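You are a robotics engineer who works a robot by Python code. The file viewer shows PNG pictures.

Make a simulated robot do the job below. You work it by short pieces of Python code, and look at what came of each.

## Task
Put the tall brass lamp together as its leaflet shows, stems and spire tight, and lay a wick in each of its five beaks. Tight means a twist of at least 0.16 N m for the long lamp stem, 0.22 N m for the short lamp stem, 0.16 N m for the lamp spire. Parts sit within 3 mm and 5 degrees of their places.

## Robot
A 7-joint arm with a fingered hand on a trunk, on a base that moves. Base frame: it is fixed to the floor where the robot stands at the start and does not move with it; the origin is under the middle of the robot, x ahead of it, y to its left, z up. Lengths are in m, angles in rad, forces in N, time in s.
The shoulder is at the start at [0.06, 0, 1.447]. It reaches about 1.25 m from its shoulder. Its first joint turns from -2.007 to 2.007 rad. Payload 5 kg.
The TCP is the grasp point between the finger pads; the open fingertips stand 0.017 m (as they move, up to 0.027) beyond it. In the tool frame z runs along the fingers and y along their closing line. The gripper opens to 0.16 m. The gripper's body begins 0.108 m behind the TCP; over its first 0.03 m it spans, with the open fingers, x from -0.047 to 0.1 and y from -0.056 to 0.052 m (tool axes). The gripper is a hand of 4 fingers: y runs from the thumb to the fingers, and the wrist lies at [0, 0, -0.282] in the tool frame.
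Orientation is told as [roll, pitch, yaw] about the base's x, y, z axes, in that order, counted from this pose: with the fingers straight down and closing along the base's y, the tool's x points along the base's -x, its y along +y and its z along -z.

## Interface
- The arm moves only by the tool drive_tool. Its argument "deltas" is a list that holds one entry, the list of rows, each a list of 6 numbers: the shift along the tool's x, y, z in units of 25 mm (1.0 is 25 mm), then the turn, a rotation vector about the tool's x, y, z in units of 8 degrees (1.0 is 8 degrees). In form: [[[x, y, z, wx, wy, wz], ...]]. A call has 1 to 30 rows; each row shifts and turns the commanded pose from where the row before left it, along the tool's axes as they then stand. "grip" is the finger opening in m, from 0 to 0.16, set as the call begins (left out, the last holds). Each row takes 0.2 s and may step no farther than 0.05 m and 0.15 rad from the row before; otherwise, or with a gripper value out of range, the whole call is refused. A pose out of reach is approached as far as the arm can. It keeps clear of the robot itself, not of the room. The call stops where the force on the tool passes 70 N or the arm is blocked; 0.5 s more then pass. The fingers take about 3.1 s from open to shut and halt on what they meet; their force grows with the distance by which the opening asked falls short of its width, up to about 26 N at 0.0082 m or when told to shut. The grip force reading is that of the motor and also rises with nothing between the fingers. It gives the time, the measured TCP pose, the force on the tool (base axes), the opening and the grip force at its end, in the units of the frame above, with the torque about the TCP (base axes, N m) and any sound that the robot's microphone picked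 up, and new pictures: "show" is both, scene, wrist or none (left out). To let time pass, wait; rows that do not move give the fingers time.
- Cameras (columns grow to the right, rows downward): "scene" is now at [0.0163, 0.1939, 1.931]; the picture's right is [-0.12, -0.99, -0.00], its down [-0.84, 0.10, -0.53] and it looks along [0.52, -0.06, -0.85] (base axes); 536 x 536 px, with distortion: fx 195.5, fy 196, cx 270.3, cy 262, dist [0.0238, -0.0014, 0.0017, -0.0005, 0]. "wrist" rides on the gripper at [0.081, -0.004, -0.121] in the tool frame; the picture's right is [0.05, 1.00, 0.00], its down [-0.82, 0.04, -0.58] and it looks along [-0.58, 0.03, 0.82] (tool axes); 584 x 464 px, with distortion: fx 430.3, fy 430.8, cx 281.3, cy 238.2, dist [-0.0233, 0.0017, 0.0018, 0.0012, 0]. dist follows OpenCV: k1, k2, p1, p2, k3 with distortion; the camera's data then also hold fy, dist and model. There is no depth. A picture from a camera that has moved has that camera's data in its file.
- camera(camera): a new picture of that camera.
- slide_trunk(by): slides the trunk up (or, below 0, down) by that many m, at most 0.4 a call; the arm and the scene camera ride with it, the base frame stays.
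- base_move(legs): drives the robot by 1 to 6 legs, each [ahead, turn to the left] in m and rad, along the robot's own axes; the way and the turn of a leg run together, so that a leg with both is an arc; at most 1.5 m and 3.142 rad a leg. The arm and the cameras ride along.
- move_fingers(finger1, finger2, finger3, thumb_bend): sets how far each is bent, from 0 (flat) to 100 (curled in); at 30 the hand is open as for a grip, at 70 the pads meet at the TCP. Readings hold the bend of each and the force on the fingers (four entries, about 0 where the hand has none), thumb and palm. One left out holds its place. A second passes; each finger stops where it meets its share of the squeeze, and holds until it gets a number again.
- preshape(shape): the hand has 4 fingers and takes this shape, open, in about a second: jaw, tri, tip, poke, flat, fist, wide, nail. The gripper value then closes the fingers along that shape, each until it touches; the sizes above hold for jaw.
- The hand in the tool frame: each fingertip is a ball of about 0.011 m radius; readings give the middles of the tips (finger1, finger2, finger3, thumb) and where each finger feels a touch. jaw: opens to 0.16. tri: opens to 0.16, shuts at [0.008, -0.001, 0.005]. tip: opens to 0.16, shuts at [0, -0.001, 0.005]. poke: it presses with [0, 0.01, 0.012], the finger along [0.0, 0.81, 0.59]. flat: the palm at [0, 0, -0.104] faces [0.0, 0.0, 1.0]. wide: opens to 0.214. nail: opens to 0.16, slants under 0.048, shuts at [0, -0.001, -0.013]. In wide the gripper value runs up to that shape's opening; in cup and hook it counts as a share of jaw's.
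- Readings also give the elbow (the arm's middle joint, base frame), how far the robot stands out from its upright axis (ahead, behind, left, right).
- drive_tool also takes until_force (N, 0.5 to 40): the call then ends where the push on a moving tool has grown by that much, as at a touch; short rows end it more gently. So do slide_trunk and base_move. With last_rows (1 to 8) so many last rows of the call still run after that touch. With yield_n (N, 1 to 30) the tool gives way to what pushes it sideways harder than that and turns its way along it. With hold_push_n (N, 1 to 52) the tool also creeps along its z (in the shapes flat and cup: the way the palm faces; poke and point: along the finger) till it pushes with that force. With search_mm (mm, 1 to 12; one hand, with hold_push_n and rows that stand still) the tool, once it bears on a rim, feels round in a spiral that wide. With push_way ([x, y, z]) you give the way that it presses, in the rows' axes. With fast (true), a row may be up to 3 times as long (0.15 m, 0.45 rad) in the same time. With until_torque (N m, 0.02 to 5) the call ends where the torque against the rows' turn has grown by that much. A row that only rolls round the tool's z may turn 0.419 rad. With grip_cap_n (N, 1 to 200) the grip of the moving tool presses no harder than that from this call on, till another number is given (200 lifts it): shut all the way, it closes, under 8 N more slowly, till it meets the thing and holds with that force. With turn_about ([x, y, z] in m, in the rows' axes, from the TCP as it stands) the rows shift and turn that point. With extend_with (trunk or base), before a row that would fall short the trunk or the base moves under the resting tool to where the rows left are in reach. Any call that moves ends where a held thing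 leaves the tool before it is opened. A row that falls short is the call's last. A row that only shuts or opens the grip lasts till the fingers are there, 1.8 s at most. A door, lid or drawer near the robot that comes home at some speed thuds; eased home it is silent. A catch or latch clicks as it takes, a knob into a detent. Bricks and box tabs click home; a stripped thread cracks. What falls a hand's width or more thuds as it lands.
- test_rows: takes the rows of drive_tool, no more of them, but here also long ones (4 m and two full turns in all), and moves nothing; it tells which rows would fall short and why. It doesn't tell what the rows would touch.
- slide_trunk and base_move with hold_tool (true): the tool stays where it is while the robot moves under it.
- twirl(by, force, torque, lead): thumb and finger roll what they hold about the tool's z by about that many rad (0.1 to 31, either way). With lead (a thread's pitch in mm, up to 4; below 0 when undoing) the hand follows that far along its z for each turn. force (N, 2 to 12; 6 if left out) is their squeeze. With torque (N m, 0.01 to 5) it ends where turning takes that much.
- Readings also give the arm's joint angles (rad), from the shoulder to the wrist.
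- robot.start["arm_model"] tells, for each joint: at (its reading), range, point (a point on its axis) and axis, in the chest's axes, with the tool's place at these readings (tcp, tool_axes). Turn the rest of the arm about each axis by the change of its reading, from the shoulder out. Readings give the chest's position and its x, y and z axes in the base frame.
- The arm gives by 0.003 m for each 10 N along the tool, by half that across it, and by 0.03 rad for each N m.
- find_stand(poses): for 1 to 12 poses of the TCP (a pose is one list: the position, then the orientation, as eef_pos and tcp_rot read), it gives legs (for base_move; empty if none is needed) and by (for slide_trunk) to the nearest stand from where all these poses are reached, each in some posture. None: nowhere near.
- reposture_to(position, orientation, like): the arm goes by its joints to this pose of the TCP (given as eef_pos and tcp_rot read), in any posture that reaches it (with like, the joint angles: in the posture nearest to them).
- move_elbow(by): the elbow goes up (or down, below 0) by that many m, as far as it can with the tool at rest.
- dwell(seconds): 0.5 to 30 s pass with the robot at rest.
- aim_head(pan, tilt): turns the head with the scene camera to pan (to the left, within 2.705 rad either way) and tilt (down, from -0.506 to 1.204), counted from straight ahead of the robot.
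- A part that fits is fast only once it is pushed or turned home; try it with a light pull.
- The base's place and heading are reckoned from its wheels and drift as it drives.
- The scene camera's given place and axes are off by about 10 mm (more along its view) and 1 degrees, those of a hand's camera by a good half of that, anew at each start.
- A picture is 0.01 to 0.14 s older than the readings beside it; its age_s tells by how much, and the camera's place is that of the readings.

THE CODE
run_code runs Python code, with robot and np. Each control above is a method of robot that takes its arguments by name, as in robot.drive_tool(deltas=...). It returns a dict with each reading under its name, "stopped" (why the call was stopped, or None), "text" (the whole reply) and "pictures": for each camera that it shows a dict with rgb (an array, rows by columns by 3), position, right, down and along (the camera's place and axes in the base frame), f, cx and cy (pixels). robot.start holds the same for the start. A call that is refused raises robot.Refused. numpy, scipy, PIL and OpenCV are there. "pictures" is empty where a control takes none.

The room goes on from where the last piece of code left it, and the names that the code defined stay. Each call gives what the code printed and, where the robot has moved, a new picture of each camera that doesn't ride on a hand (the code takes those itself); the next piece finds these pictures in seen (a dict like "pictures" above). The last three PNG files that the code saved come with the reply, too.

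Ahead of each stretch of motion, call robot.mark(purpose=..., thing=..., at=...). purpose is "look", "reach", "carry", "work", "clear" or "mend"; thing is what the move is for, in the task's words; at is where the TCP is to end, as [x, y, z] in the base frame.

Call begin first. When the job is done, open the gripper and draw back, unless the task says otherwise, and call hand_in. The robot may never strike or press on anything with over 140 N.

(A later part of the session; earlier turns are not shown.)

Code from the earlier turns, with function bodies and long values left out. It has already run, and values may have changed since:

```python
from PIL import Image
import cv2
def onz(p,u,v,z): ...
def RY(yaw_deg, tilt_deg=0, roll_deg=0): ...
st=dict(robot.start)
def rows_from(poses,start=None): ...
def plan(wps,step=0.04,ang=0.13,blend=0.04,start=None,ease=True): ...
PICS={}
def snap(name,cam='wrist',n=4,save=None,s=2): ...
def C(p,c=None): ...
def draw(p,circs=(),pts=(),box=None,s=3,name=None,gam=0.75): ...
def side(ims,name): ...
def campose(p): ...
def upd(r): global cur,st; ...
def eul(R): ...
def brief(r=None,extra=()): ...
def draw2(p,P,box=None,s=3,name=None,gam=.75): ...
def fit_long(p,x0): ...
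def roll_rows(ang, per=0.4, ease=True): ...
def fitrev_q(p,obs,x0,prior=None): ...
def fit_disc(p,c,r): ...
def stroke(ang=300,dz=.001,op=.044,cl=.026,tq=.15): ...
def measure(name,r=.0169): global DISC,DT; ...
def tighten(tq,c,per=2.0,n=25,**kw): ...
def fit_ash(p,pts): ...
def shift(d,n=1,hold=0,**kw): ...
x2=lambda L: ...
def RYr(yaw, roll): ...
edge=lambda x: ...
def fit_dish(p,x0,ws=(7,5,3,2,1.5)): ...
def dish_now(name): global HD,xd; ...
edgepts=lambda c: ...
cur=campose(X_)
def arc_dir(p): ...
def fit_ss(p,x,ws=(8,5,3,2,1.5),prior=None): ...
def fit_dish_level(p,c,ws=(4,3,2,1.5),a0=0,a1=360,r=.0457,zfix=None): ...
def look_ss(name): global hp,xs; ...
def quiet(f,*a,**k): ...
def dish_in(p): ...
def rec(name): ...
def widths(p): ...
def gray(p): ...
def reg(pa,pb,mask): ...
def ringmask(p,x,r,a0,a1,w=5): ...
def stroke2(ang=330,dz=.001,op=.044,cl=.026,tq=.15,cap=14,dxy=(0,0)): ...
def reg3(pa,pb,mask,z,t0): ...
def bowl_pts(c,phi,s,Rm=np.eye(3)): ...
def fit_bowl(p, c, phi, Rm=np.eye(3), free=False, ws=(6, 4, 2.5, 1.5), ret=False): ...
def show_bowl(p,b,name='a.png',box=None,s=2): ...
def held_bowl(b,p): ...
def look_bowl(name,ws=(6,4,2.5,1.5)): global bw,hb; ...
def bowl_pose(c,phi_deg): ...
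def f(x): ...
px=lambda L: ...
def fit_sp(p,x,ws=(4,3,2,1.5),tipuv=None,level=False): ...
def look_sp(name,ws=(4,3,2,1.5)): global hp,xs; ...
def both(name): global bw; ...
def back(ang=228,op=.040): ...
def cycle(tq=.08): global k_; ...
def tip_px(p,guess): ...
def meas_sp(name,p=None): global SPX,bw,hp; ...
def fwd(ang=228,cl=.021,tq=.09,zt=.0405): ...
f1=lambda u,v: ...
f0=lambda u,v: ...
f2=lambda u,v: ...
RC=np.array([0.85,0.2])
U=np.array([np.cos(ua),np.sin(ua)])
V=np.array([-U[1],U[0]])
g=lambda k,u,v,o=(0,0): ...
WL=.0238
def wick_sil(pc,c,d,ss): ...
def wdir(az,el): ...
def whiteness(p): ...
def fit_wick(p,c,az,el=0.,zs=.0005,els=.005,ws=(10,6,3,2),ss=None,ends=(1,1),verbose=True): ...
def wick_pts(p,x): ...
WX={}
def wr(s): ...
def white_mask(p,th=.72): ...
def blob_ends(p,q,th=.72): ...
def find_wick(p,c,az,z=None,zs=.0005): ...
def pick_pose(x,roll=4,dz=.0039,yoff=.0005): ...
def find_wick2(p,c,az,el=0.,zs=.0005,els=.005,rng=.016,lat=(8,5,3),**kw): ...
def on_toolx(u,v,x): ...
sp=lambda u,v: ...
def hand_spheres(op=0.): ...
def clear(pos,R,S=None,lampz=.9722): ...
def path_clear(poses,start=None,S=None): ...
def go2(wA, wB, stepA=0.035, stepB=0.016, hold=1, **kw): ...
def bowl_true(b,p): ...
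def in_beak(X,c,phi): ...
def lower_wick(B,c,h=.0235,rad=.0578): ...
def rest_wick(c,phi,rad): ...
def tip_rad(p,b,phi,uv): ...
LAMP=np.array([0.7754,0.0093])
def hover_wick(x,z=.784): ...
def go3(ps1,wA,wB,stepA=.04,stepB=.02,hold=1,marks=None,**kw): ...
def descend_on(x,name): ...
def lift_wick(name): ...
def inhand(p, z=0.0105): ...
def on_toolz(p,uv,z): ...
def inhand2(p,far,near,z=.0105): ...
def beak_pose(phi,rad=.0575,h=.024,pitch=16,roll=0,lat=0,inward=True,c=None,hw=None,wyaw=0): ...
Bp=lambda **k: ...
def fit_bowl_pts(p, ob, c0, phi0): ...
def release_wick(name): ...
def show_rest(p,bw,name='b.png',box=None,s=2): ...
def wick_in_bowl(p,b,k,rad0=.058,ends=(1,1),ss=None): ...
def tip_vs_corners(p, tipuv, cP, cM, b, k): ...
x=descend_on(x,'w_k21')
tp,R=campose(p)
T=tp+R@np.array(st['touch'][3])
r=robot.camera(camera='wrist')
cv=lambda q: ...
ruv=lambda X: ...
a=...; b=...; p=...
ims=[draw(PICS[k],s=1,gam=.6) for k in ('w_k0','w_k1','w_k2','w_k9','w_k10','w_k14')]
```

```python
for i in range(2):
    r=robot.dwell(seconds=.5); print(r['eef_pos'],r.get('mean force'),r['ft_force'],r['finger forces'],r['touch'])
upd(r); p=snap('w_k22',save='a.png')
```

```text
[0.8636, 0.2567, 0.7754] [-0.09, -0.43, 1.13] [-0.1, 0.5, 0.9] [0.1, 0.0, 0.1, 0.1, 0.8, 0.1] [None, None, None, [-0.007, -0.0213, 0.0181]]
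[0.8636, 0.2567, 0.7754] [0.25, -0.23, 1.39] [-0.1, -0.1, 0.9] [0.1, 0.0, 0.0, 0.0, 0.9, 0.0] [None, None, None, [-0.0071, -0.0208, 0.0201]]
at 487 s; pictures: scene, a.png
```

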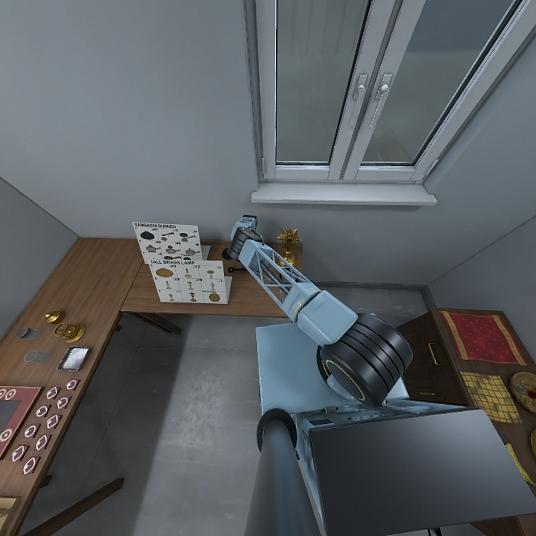

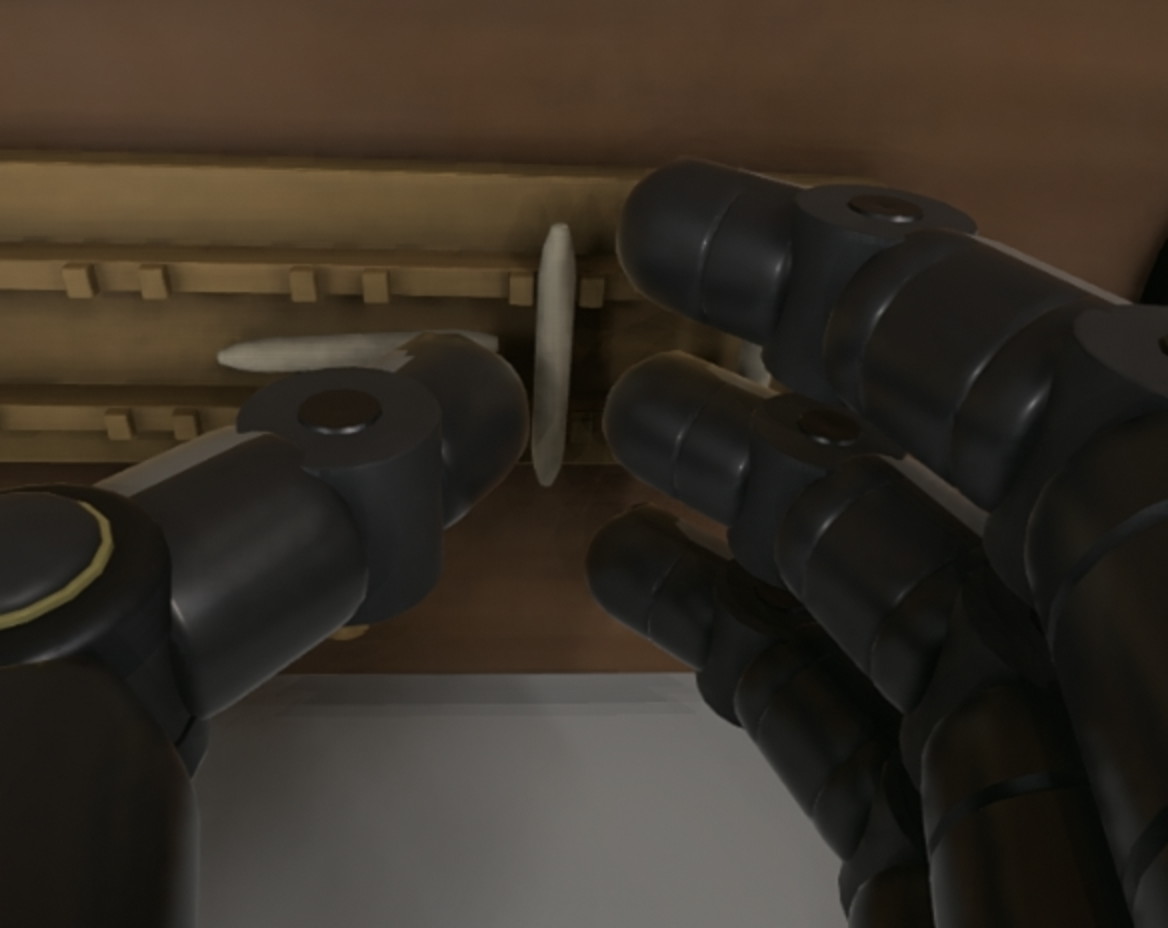

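```python
p=PICS['w_k22']; tp,R=campose(p); print(tp,eul(R))
t=draw(p,box=(0,100,330,250),s=4,gam=.55)
for y in range(0,600,50): cv2.line(t,(0,y),(12,y),(0,255,255),1); cv2.putText(t,str(y),(14,y+4),0,.4,(0,255,255))
Image.fromarray(t).save('a.png')
G=gray(p)
for col in (15,55,110,215):
    g=cv2.GaussianBlur(G,(0,0),.7)[110:240,col-6:col+7].mean(1); d=np.gradient(g)
    ks=[k for k in range(1,len(d)-1) if abs(d[k])>1.2 and abs(d[k])>=abs(d[k-1]) and abs(d[k])>abs(d[k+1])]
    print(col,[(k+110,round(d[k],1),((R.T@(onz(C(p),col,k+110,.7532)-tp))[0]*1000).round(1),ruv(onz(C(p),col,k+110,.7532))[0].round(1)) for k in ks])
```

```text
[0.8627 0.256  0.7763] [ 3.9336 -0.1808 -9.299 ]
15 [(118, np.float32(-4.9), np.float64(20.5), np.float64(-16.9)), (124, np.float32(2.3), np.float64(18.5), np.float64(-15.0)), (130, np.float32(12.8), np.float64(16.6), np.float64(-13.1)), (144, np.float32(-15.8), np.float64(12.0), np.float64(-8.5)), (149, np.float32(1.8), np.float64(10.3), np.float64(-6.8)), (153, np.float32(2.0), np.float64(8.9), np.float64(-5.4)), (157, np.float32(2.1), np.float64(7.5), np.float64(-4.0)), (174, np.float32(-1.2), np.float64(1.4), np.float64(2.1)), (178, np.float32(-1.5), np.float64(-0.1), np.float64(3.6)), (184, np.float32(-2.5), np.float64(-2.3), np.float64(5.8)), (188, np.float32(-3.6), np.float64(-3.8), np.float64(7.3)), (191, np.float32(-3.8), np.float64(-5.0), np.float64(8.5)), (202, np.float32(13.8), np.float64(-9.3), np.float64(12.8)), (211, np.float32(-1.5), np.float64(-12.9), np.float64(16.4)), (214, np.float32(-9.1), np.float64(-14.2), np.float64(17.7)), (218, np.float32(2.7), np.float64(-15.8), np.float64(19.3)), (231, np.float32(-14.0), np.float64(-21.4), np.float64(24.8))]
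55 [(113, np.float32(-1.5), np.float64(22.3), np.float64(-18.8)), (118, np.float32(-3.8), np.float64(20.8), np.float64(-17.2)), (121, np.float32(-4.6), np.float64(19.8), np.float64(-16.3)), (124, np.float32(2.4), np.float64(18.9), np.float64(-15.3)), (130, np.float32(8.3), np.float64(16.9), np.float64(-13.4)), (134, np.float32(-1.5), np.float64(15.6), np.float64(-12.1)), (145, np.float32(-6.1), np.float64(11.9), np.float64(-8.4)), (149, np.float32(3.3), np.float64(10.5), np.float64(-7.0)), (156, np.float32(1.6), np.float64(8.1), np.float64(-4.6)), (184, np.float32(-2.7), np.float64(-2.1), np.float64(5.6)), (192, np.float32(-9.2), np.float64(-5.1), np.float64(8.7)), (202, np.float32(6.8), np.float64(-9.1), np.float64(12.6)), (207, np.float32(8.5), np.float64(-11.1), np.float64(14.6)), (214, np.float32(-4.4), np.float64(-14.0), np.float64(17.5)), (219, np.float32(-4.8), np.float64(-16.0), np.float64(19.6)), (231, np.float32(-12.6), np.float64(-21.2), np.float64(24.7)), (236, np.float32(8.3), np.float64(-23.4), np.float64(26.9))]
110 [(122, np.float32(-5.3), np.float64(20.0), np.float64(-16.4)), (131, np.float32(13.0), np.float64(17.0), np.float64(-13.5)), (137, np.float32(-1.5), np.float64(15.0), np.float64(-11.5)), (146, np.float32(-18.0), np.float64(12.0), np.float64(-8.4)), (149, np.float32(3.1), np.float64(11.0), np.float64(-7.4)), (156, np.float32(1.5), np.float64(8.5), np.float64(-5.0)), (169, np.float32(-1.3), np.float64(3.9), np.float64(-0.3)), (175, np.float32(7.1), np.float64(1.7), np.float64(1.9)), (182, np.float32(-14.1), np.float64(-1.0), np.float64(4.5)), (192, np.float32(-6.2), np.float64(-4.8), np.float64(8.4)), (203, np.float32(8.7), np.float64(-9.2), np.float64(12.7)), (207, np.float32(-1.4), np.float64(-10.8), np.float64(14.3)), (213, np.float32(5.0), np.float64(-13.3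), np.float64(16.8)), (227, np.float32(-7.0), np.float64(-19.2), np.float64(22.7))]
215 [(112, np.float32(-1.6), np.float64(24.1), np.float64(-20.5)), (115, np.float32(-1.6), np.float64(23.2), np.float64(-19.6)), (125, np.float32(-3.1), np.float64(20.0), np.float64(-16.4)), (128, np.float32(1.4), np.float64(19.0), np.float64(-15.4)), (133, np.float32(8.8), np.float64(17.3), np.float64(-13.7)), (136, np.float32(-1.3), np.float64(16.3), np.float64(-12.7)), (147, np.float32(-14.7), np.float64(12.6), np.float64(-9.0)), (153, np.float32(2.5), np.float64(10.5), np.float64(-6.9)), (164, np.float32(3.9), np.float64(6.5), np.float64(-2.9)), (167, np.float32(-2.6), np.float64(5.4), np.float64(-1.8)), (171, np.float32(-2.7), np.float64(4.0), np.float64(-0.3))]
at 487 s; pictures: a.png
```

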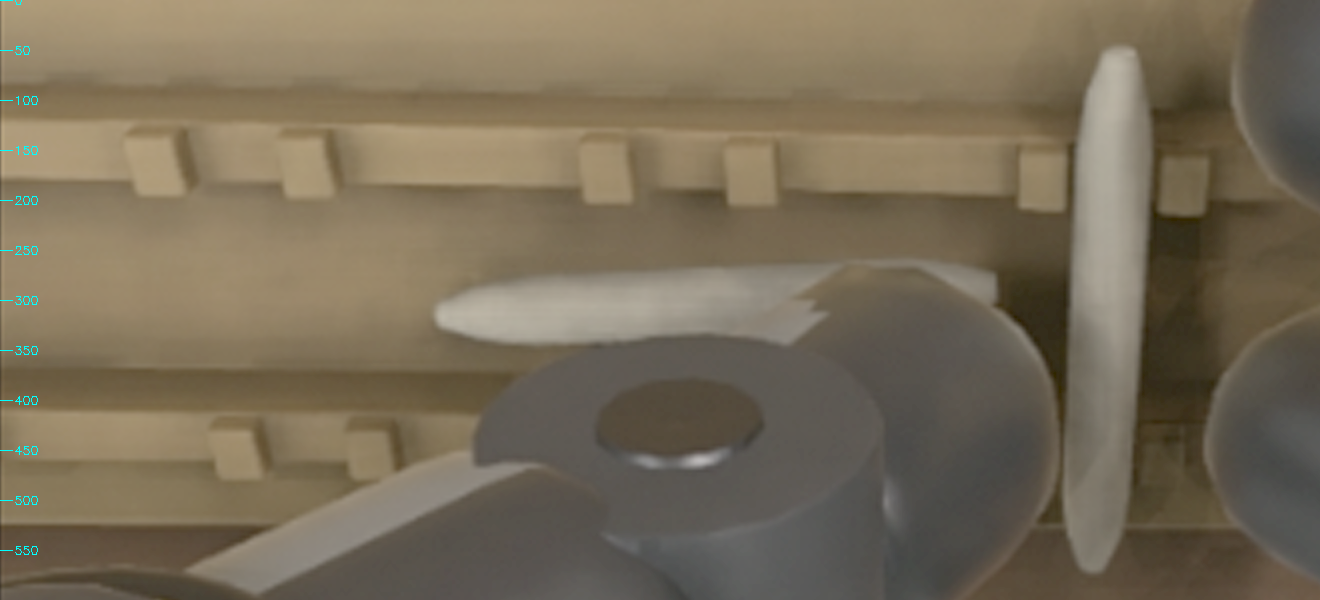

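```python
p=PICS['w_k22']; x=find_wick2(p,WX[4][:3],WX[4][3]); tp,R=campose(p)
def pick2(x,xt,roll,dz):
    # xt: wanted TCP place along the wick's direction (a point on the channel's middle line)
    Rn=RYr(np.degrees(x[3]),roll); c=x[:3]+[0,0,dz]-Rn@np.array([0,-.0003,.0052]); d=wdir(x[3],0)
    return c+d*((xt-c)@d),Rn
xt=tp+R@np.array([.0032,0,0])
tg=pick2(x,xt,-7.5,.0068); print(tg[0],cur[0])
w0=(pick2(x,xt,1,.0165)); w1=pick2(x,xt,-7.5,.0135); print(w0[0],w1[0])
rows=rows_from(plan([w0],step=.003,ang=.05,ease=False))+rows_from(plan([w1],step=.003,ang=.06,ease=False,start=w0),w0)+rows_from(plan([(tg[0]-[0,0,.001],tg[1])],step=.0016,ease=False,start=w1),w1)
r=upd(robot.drive_tool(deltas=[rows],until_force=2.5)); brief(extra=('finger forces','touch'))
p=snap('w_k23'); x=find_wick2(p,x[:3],x[3]); draw2(p,wick_pts(p,x),None,2,'a.png',gam=.6)
```

```text
ends 62.0 32.0 shift -0.003 0.0005 | wick [0.862  0.2552 0.7563] az -9.1 el 0.0 n 61 res 0.12 tool [ 0.0006 -0.0023  0.0199] [-1.     0.003  0.003] rack uv (np.float64(3.0), np.float64(56.4))
[0.8596 0.2566 0.7682] [0.8627 0.256  0.7763]
[0.8594 0.2558 0.778 ] [0.8596 0.2566 0.7749]
pose [0.8608 0.2565 0.77  ] [-7.04 -0.17 -8.92] | stopped stopped in row 10: the force on the tool changed by as much as was asked; the commanded pose now lies on the row's line, as far along as the tool got | time_s 489.5 | eef_pos [0.8614, 0.2575, 0.7689] | ft_force [-0.4, -0.2, 1.4] | ft_torque [-0.06, 0.01, 0.01] | width 0.0119 | finger_force 0.1 | finger forces [0.1, 0.8, 0.1, 0.0, 1.1, 0.0] | touch [None, [-0.0007, 0.0324, 0.0038], None, [0.0006, -0.0212, 0.0183]] | q7 1.824 []
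ends 65.0 55.0 shift 0.0006 -0.0 | wick [0.8539 0.2569 0.7563] az -9.0 el 0.0 n 44 res 0.16 tool [0.0069 0.001  0.0136] [-1.    -0.001  0.003] rack uv (np.float64(-5.2), np.float64(56.8))
at 490 s; pictures: scene, a.png
```

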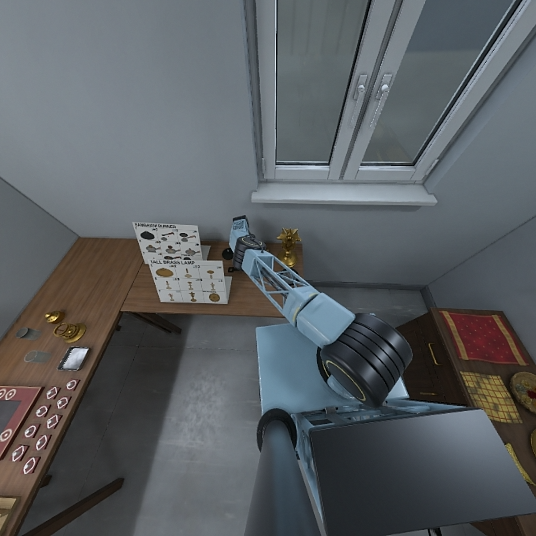

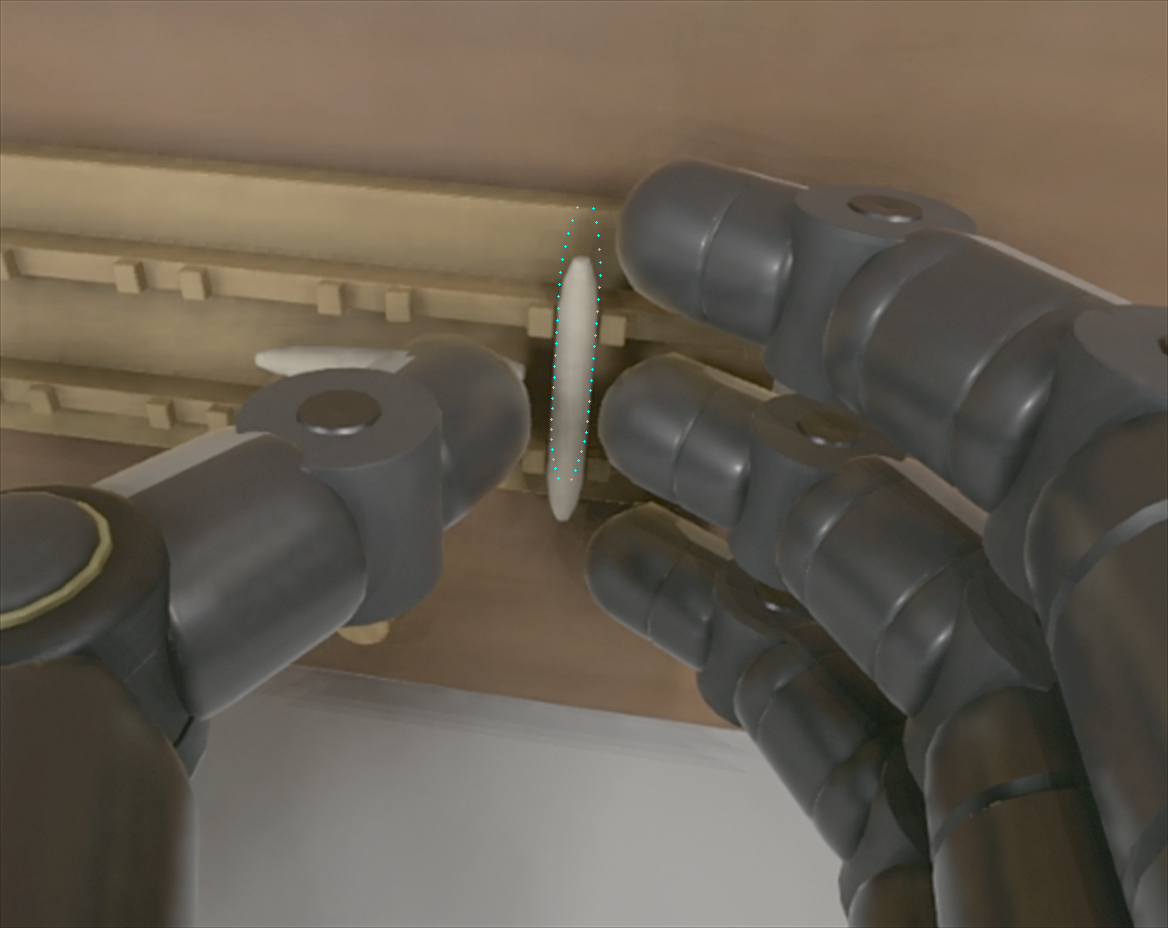

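```python
r=upd(robot.drive_tool(deltas=[[[0.]*6]*4],grip=0.0,grip_cap_n=6)); brief(extra=('finger forces','fingertips','touch'))
p=snap('w_k24'); draw(p,box=(180,80,420,300),s=4,name='a.png',gam=.6);
```

```text
pose [0.8608 0.2566 0.7703] [-7.04 -0.17 -8.93] | stopped None | time_s 491.1 | eef_pos [0.8614, 0.2576, 0.7692] | ft_force [0.2, 0.4, 2.1] | ft_torque [-0.02, 0.0, -0.01] | width 0.0002 | finger_force 5.2 | finger forces [0.9, 2.1, 0.4, 0.0, 3.9, 0.1] | fingertips [[0.0304, 0.0067, 0.006], [0.0001, 0.0109, 0.0057], [-0.0306, 0.0069, 0.0057], [-0.0001, -0.011, 0.003]] | touch [[0.0254, 0.001, 0.0102], [0.0003, 0.0033, 0.0092], [-0.0231, 0.0023, 0.0108], [0.0003, -0.0018, 0.0105]] | q7 1.824 []
at 491 s; pictures: scene, a.png
```

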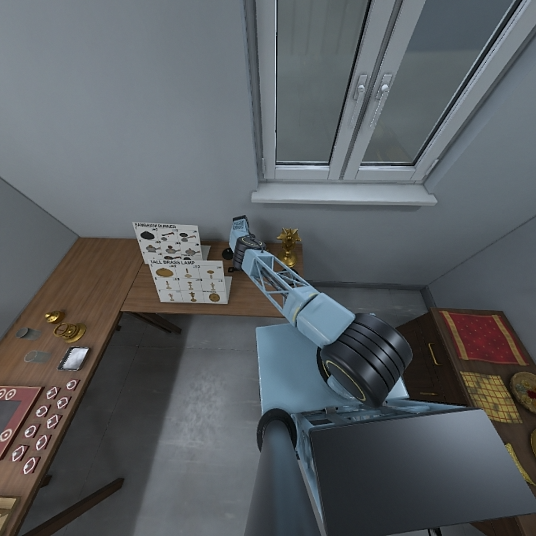

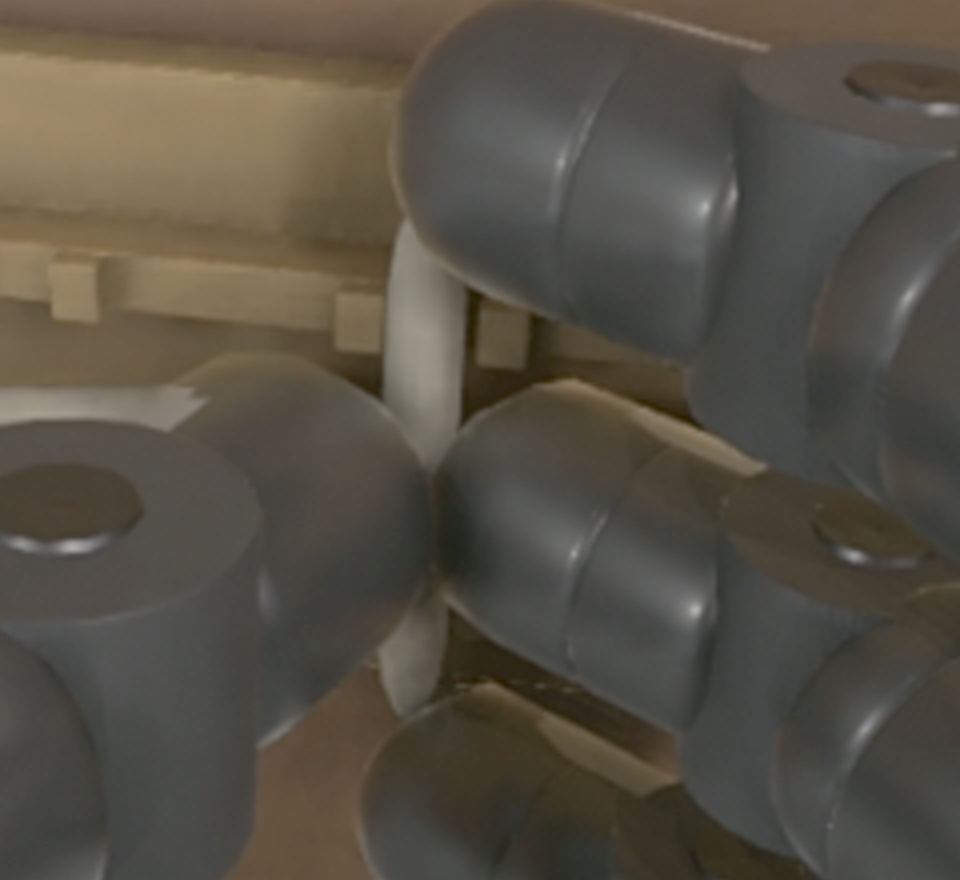

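```python
robot.mark(purpose='carry',thing='wick',at=[0.771,0.066,1.012])
p=lift_wick('w_k25'); draw(p,box=(230,100,340,290),s=5,name='a.png',gam=.55); draw(p,s=2,name='b.png',gam=.6);
```

```text
pose [0.8601 0.258  0.791 ] [-6.98 -0.19 -8.85] | stopped None | time_s 492.5 | eef_pos [0.8586, 0.2578, 0.7912] | ft_force [0.3, 0.6, -0.4] | ft_torque [-0.02, -0.04, 0.01] | width 0.0002 | finger_force 4.9 | finger forces [0.4, 1.8, 0.4, 0.0, 2.6, 0.0] | fingertips [[0.0299, 0.0062, 0.0055], [0.0001, 0.0109, 0.0057], [-0.0306, 0.0069, 0.0057], [-0.0001, -0.011, 0.003]] | touch [[0.0249, -0.0004, 0.0112], [-0.0011, 0.0032, 0.0108], [-0.0226, 0.0026, 0.0111], [0.0002, -0.0018, 0.009]] | q7 1.782 []
at 493 s; pictures: scene, a.png, b.png
```

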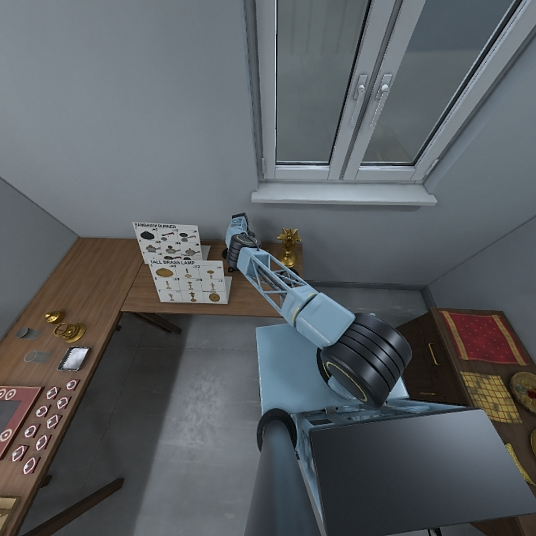

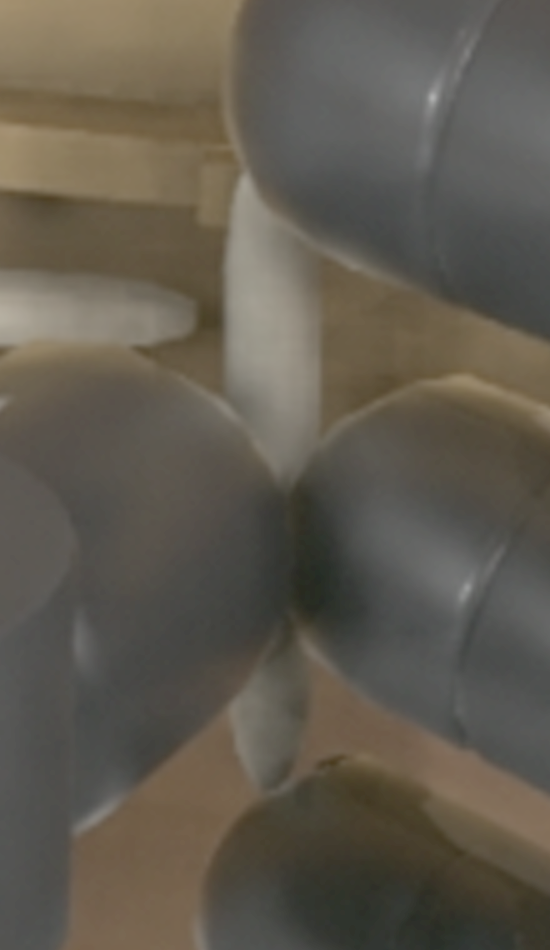

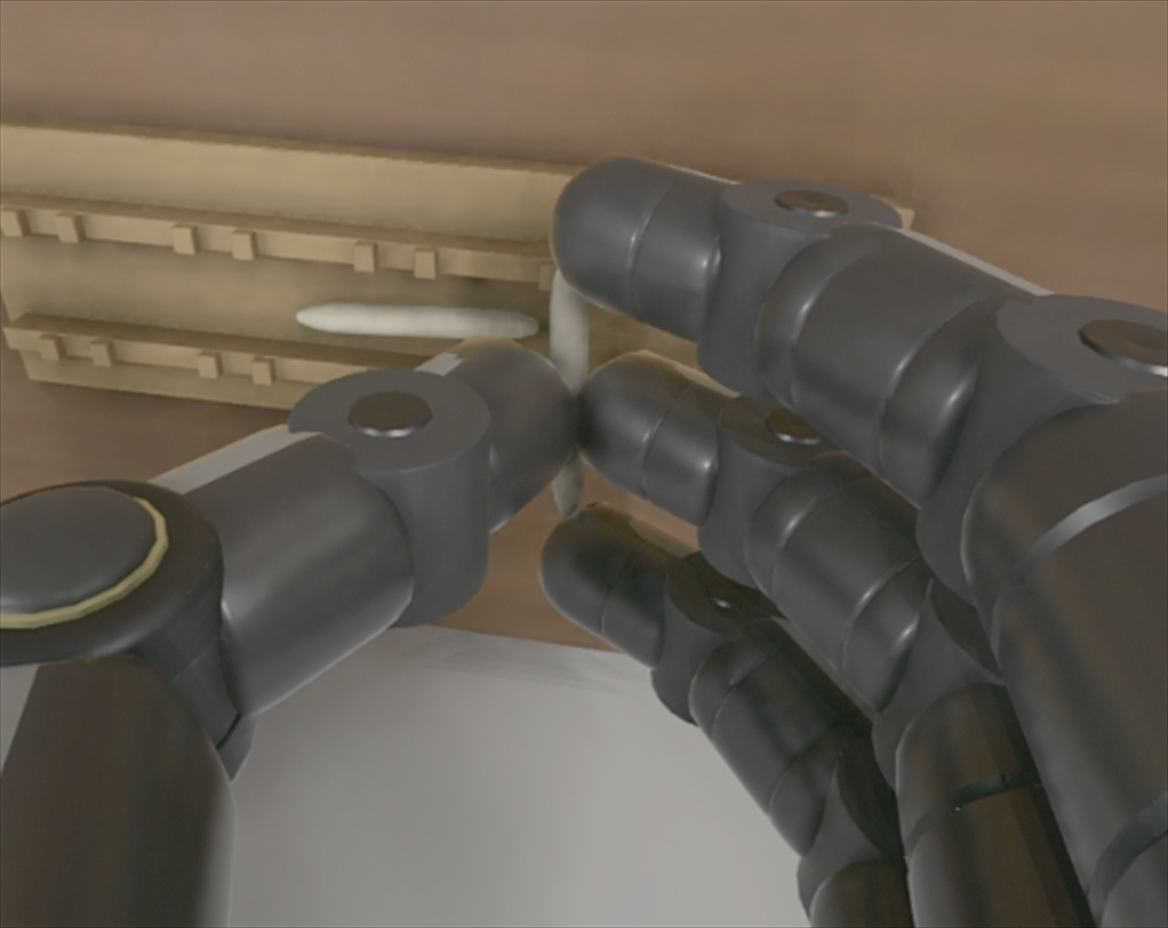

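```python
c,yw=inhand2(PICS['w_k25'],(268,792),(272,200),z=.012)
for nm in ('w_k9','w_k16','w_k17','w_k18'): pass
ims=[draw(PICS[k],box=(230,100,340,290),s=3,gam=.55) for k in ('w_k9','w_k11','w_k16','w_k18','w_k24','w_k25')]; side(ims,'a.png')
HW=np.array([.0002,-.0005,.012])
for inw in (True,False):
  for pit in (13,16):
    for rl in (0,):
        B=dict(phi=94.6,pitch=pit,roll=rl,inward=inw,wyaw=0)
        print(inw,pit,rl,(clear(*Bp(rad=.063,h=.043))*1000).round(),(clear(*Bp(rad=.0578,h=.027))*1000).round())
```

```text
centre [0.0003 0.0004 0.012 ] yaw -3.3
True 13 0 [32. 83.  9. 11. 96.] [32. 82.  5. -5. 80.]
True 16 0 [30. 79.  9. 10. 95.] [30. 78.  5. -6. 79.]
False 13 0 [35. 82.  9. 11. 96.] [34. 81.  4. -5. 80.]
False 16 0 [33. 78.  8. 10. 95.] [33. 77.  4. -6. 79.]
at 493 s; pictures: none, as the robot has not moved
```

```python
HW=np.array([.0013,.0005,.012]); B=dict(phi=94.6,pitch=14,roll=0,inward=True,wyaw=-3.3)
hv=Bp(rad=.063,h=.043); robot.mark(purpose='carry',thing='wick',at=[float(v) for v in Bp(rad=.0578,h=.027)[0]])
wA=[([0.80,0.25,0.803],RYr(0,-4)),([0.745,0.205,0.94],RY(45)),([0.755,0.135,1.045],Bp(rad=.09,h=.06,pitch=6)[1])]
ps=plan(wA+[hv],.035,.13,.04,ease=False); tr=robot.test_rows(deltas=[rows_from(ps)[:30]]); print(tr['text'][:400])
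r=go2(wA,[hv])
p=snap('w_k26'); b=fit_bowl(p,np.r_[LAMP,.9735],np.radians(94.6)); show_bowl(p,b,'b.png')
draw(p,box=(230,100,340,290),s=5,name='c.png',gam=.55);
```

```text
every row is in reach
fingertips at the last pose, as now bent (base frame): [[0.766, 0.043, 1.016], [0.761, 0.072, 1.023], [0.764, 0.102, 1.03], [0.783, 0.072, 1.026]]
min clearance mm: sill, wall, spire, bowl, dish [32. 48. 11. 11. 96.] at [21  0 21 21 21] of 22
pose [0.7714 0.072  1.0294] [  0.94 -13.75  91.19] | stopped None | time_s 497.4 | eef_pos [0.7718, 0.0719, 1.0284] | ft_force [-0.5, 0.6, 0.5] | ft_torque [0.0, -0.02, -0.02] | width 0.0002 | finger_force 4.8 | finger forces [0.2, 1.8, 0.1, 0.0, 1.9, 0.0] | touch [None, [-0.0006, 0.0021, 0.0098], None, [0.0007, -0.0018, 0.01]] | q7 -0.768 []
bowl [0.7733 0.0117 0.9737] phi 94.0 normal [-0.  0.  1.] n 30 res 0.21 in tool [ 0.0718 -0.0013  0.0397] [-0.238  0.016 -0.971]
at 497 s; pictures: scene, b.png, c.png
```

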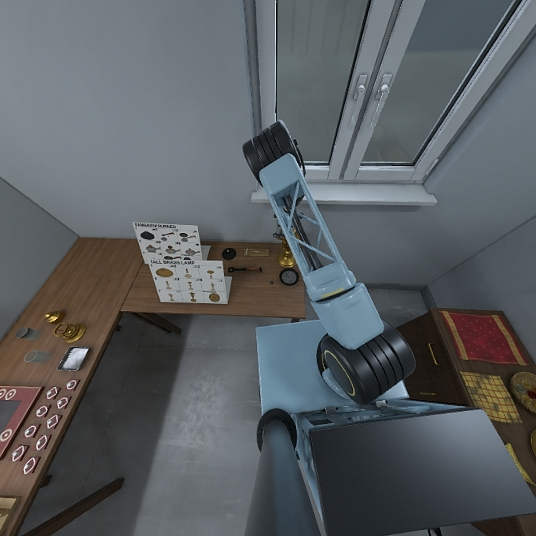

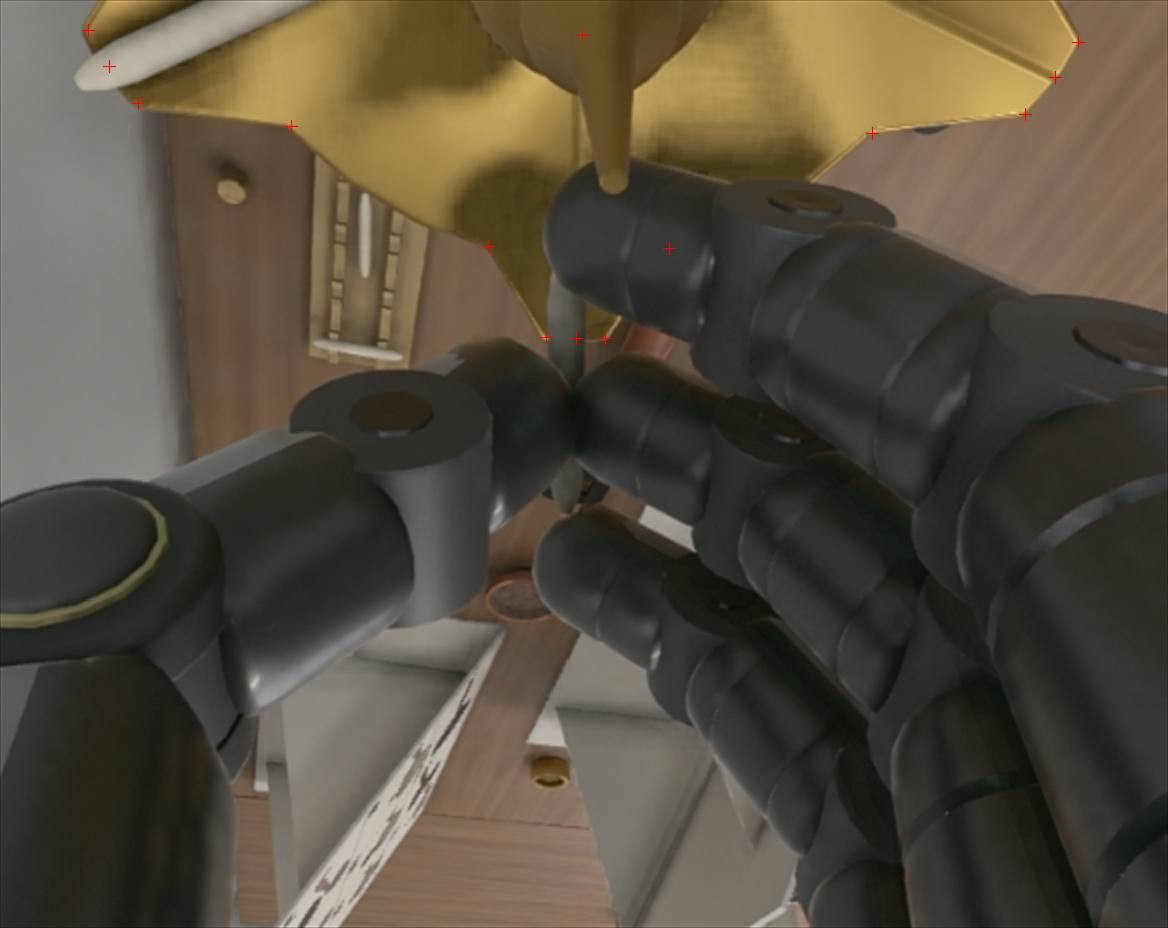

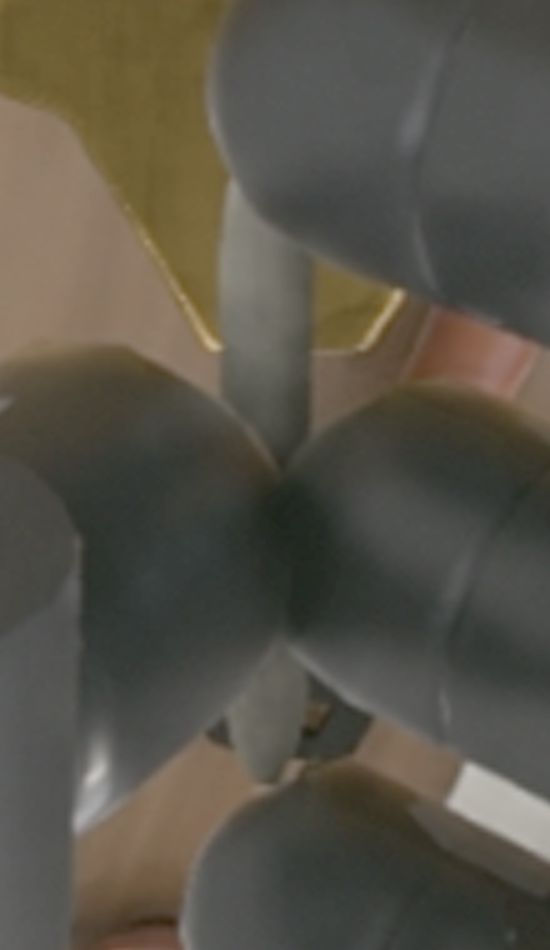

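```python
cB=bowl_true(b,p); B['phi']=np.degrees(b[1])
c,yw=inhand2(p,(265,783),(265,200),z=.013); HW=np.array([.0011,.0002,.013]); tp,R=campose(p)
print('now',in_beak(tp+R@HW,cB,B['phi']))
r=lower_wick(B,cB,h=.027,rad=.0578)
p=snap('w_k27'); b=fit_bowl(p,b[0],b[1],ws=(8,5,3,1.5)); show_bowl(p,b,'b.png'); draw(p,box=(230,100,340,290),s=5,name='c.png',gam=.55)
tp,R=campose(p); print('now',in_beak(tp+R@HW,bowl_true(b,p),np.degrees(b[1])))
```

```text
centre [0.0003 0.0001 0.013 ] yaw -3.5
now [63.6 -2.1 43. ]
pose [0.7713 0.0644 1.0135] [  1.03 -13.73  90.74] | stopped None | time_s 499.3 | eef_pos [0.7698, 0.0642, 1.0119] | ft_force [0.5, 0.1, 0.4] | ft_torque [0.01, -0.05, 0.0] | width 0.0002 | finger_force 5.3 | finger forces [0.2, 1.7, 0.1, 0.1, 1.9, 0.0] | touch [None, [0.0005, 0.0018, 0.0103], None, [0.0005, -0.0017, 0.0104]] | q7 -0.785 []
bowl [0.7753 0.0113 0.9735] phi 94.1 normal [-0. -0.  1.] n 29 res 0.29 in tool [ 0.0611 -0.0038  0.0262] [-0.237  0.017 -0.971]
now [56.5  0.5 27.5]
at 499 s; pictures: scene, b.png, c.png
```

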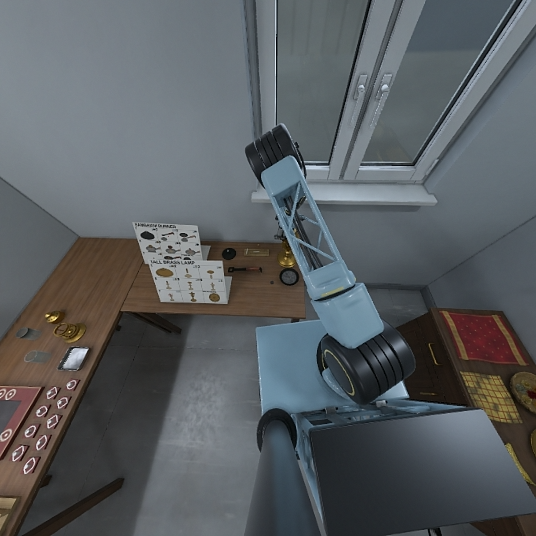

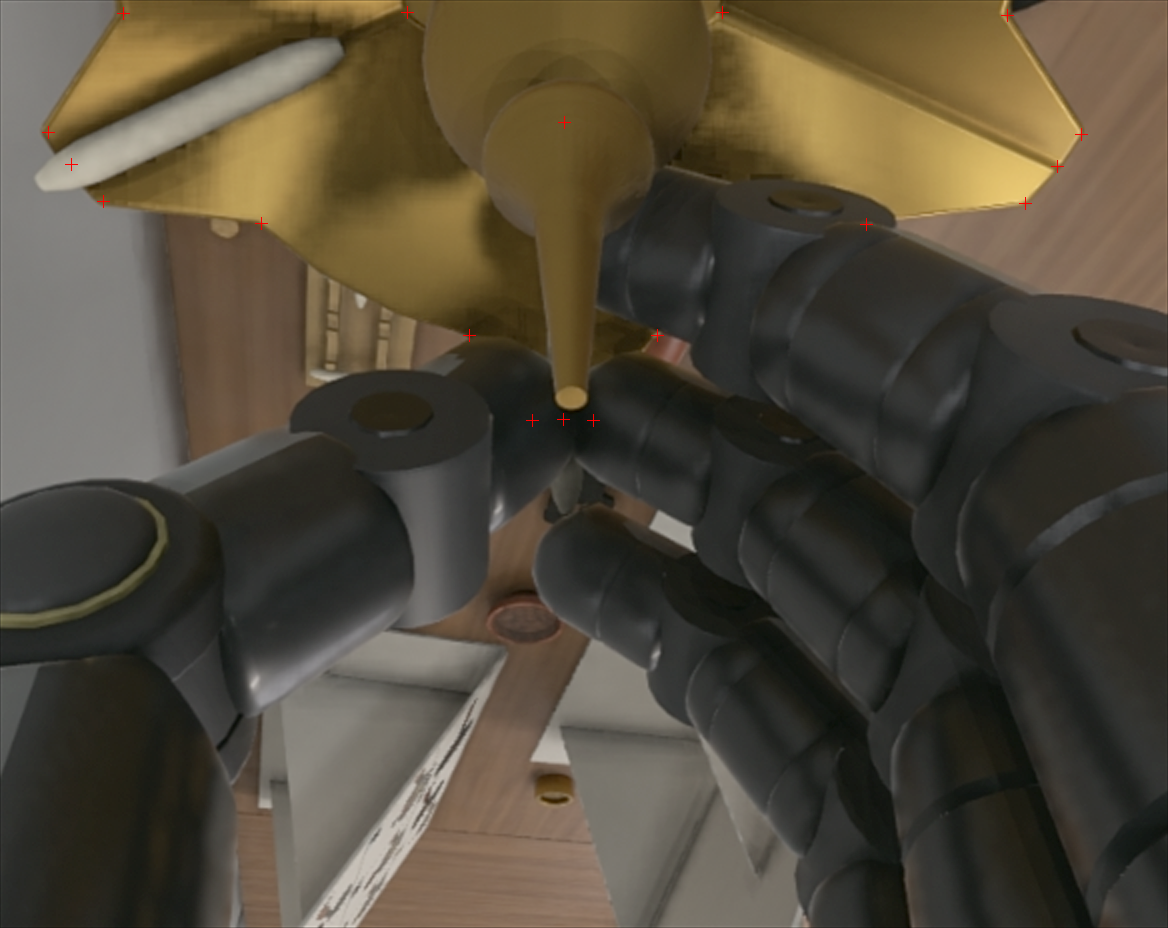

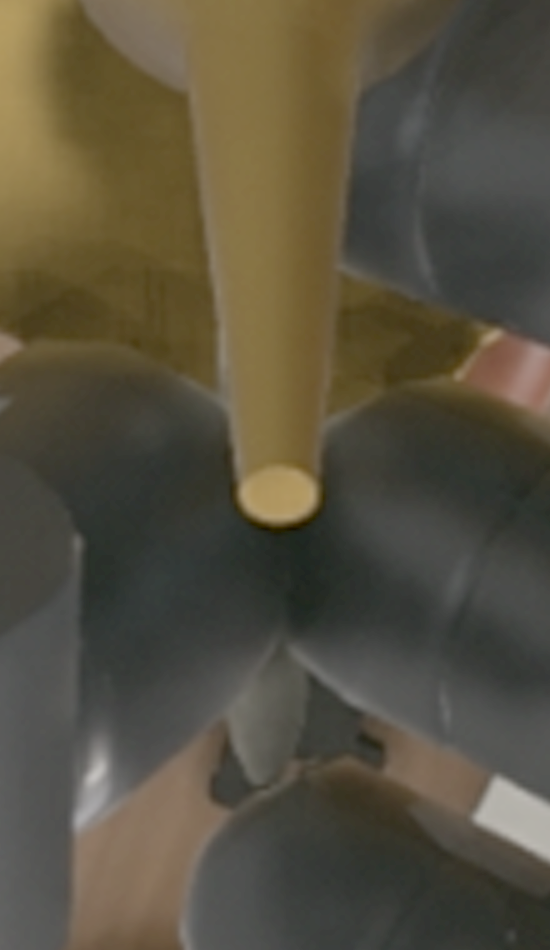

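```python
er=np.array([np.cos(b[1]),np.sin(b[1]),0])
r=shift(er*.0018-[0,0,.0008],n=1)
p=snap('w_k28'); b=fit_bowl(p,b[0],b[1],ws=(8,5,3,1.5)); tp,R=campose(p); v=in_beak(tp+R@HW,bowl_true(b,p),np.degrees(b[1])); print('now',v)
if 57.3<v[0]<59.6:
    robot.mark(purpose='clear',thing='wick',at=[float(q) for q in Bp(rad=.066,h=.05)[0]])
    p=release_wick('w_k29'); b=fit_bowl(p,b[0],b[1],ws=(8,5,3,1.5)); show_rest(p,b,'b.png')
```

```text
pose [0.7712 0.0657 1.0109] [  1.1  -13.77  90.64] | stopped None | time_s 499.9 | eef_pos [0.7709, 0.0675, 1.0119] | ft_force [0.5, 0.4, -0.9] | ft_torque [0.0, -0.02, 0.05] | width 0.0002 | finger_force 4.7 | finger forces [0.2, 1.6, 0.0, 0.0, 1.9, 0.1] | mean force None | q7 -0.782 []
bowl [0.7747 0.0104 0.972 ] phi 93.9 normal [-0. -0.  1.] n 30 res 0.22 in tool [ 0.063  -0.0033  0.0246] [-0.238  0.019 -0.971]
now [58.7 -0.  26.3]
pose [0.7704 0.0658 1.0133] [  0.92 -13.69  90.78] | stopped None | time_s 501.5 | eef_pos [0.7698, 0.0669, 1.0139] | ft_force [0.2, -0.5, -0.2] | ft_torque [0.05, -0.02, 0.04] | width 0.0106 | finger_force 0.0 | finger forces [0.0, 0.0, 0.0, 0.1, 0.0, 0.0] | q7 -0.782 []
bowl [0.7739 0.0104 0.9728] phi 94.0 normal [-0. -0.  1.] n 31 res 0.29 in tool [ 0.0635 -0.0031  0.0263] [-0.237  0.016 -0.971]
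at 502 s; pictures: scene, a.png, b.png
```

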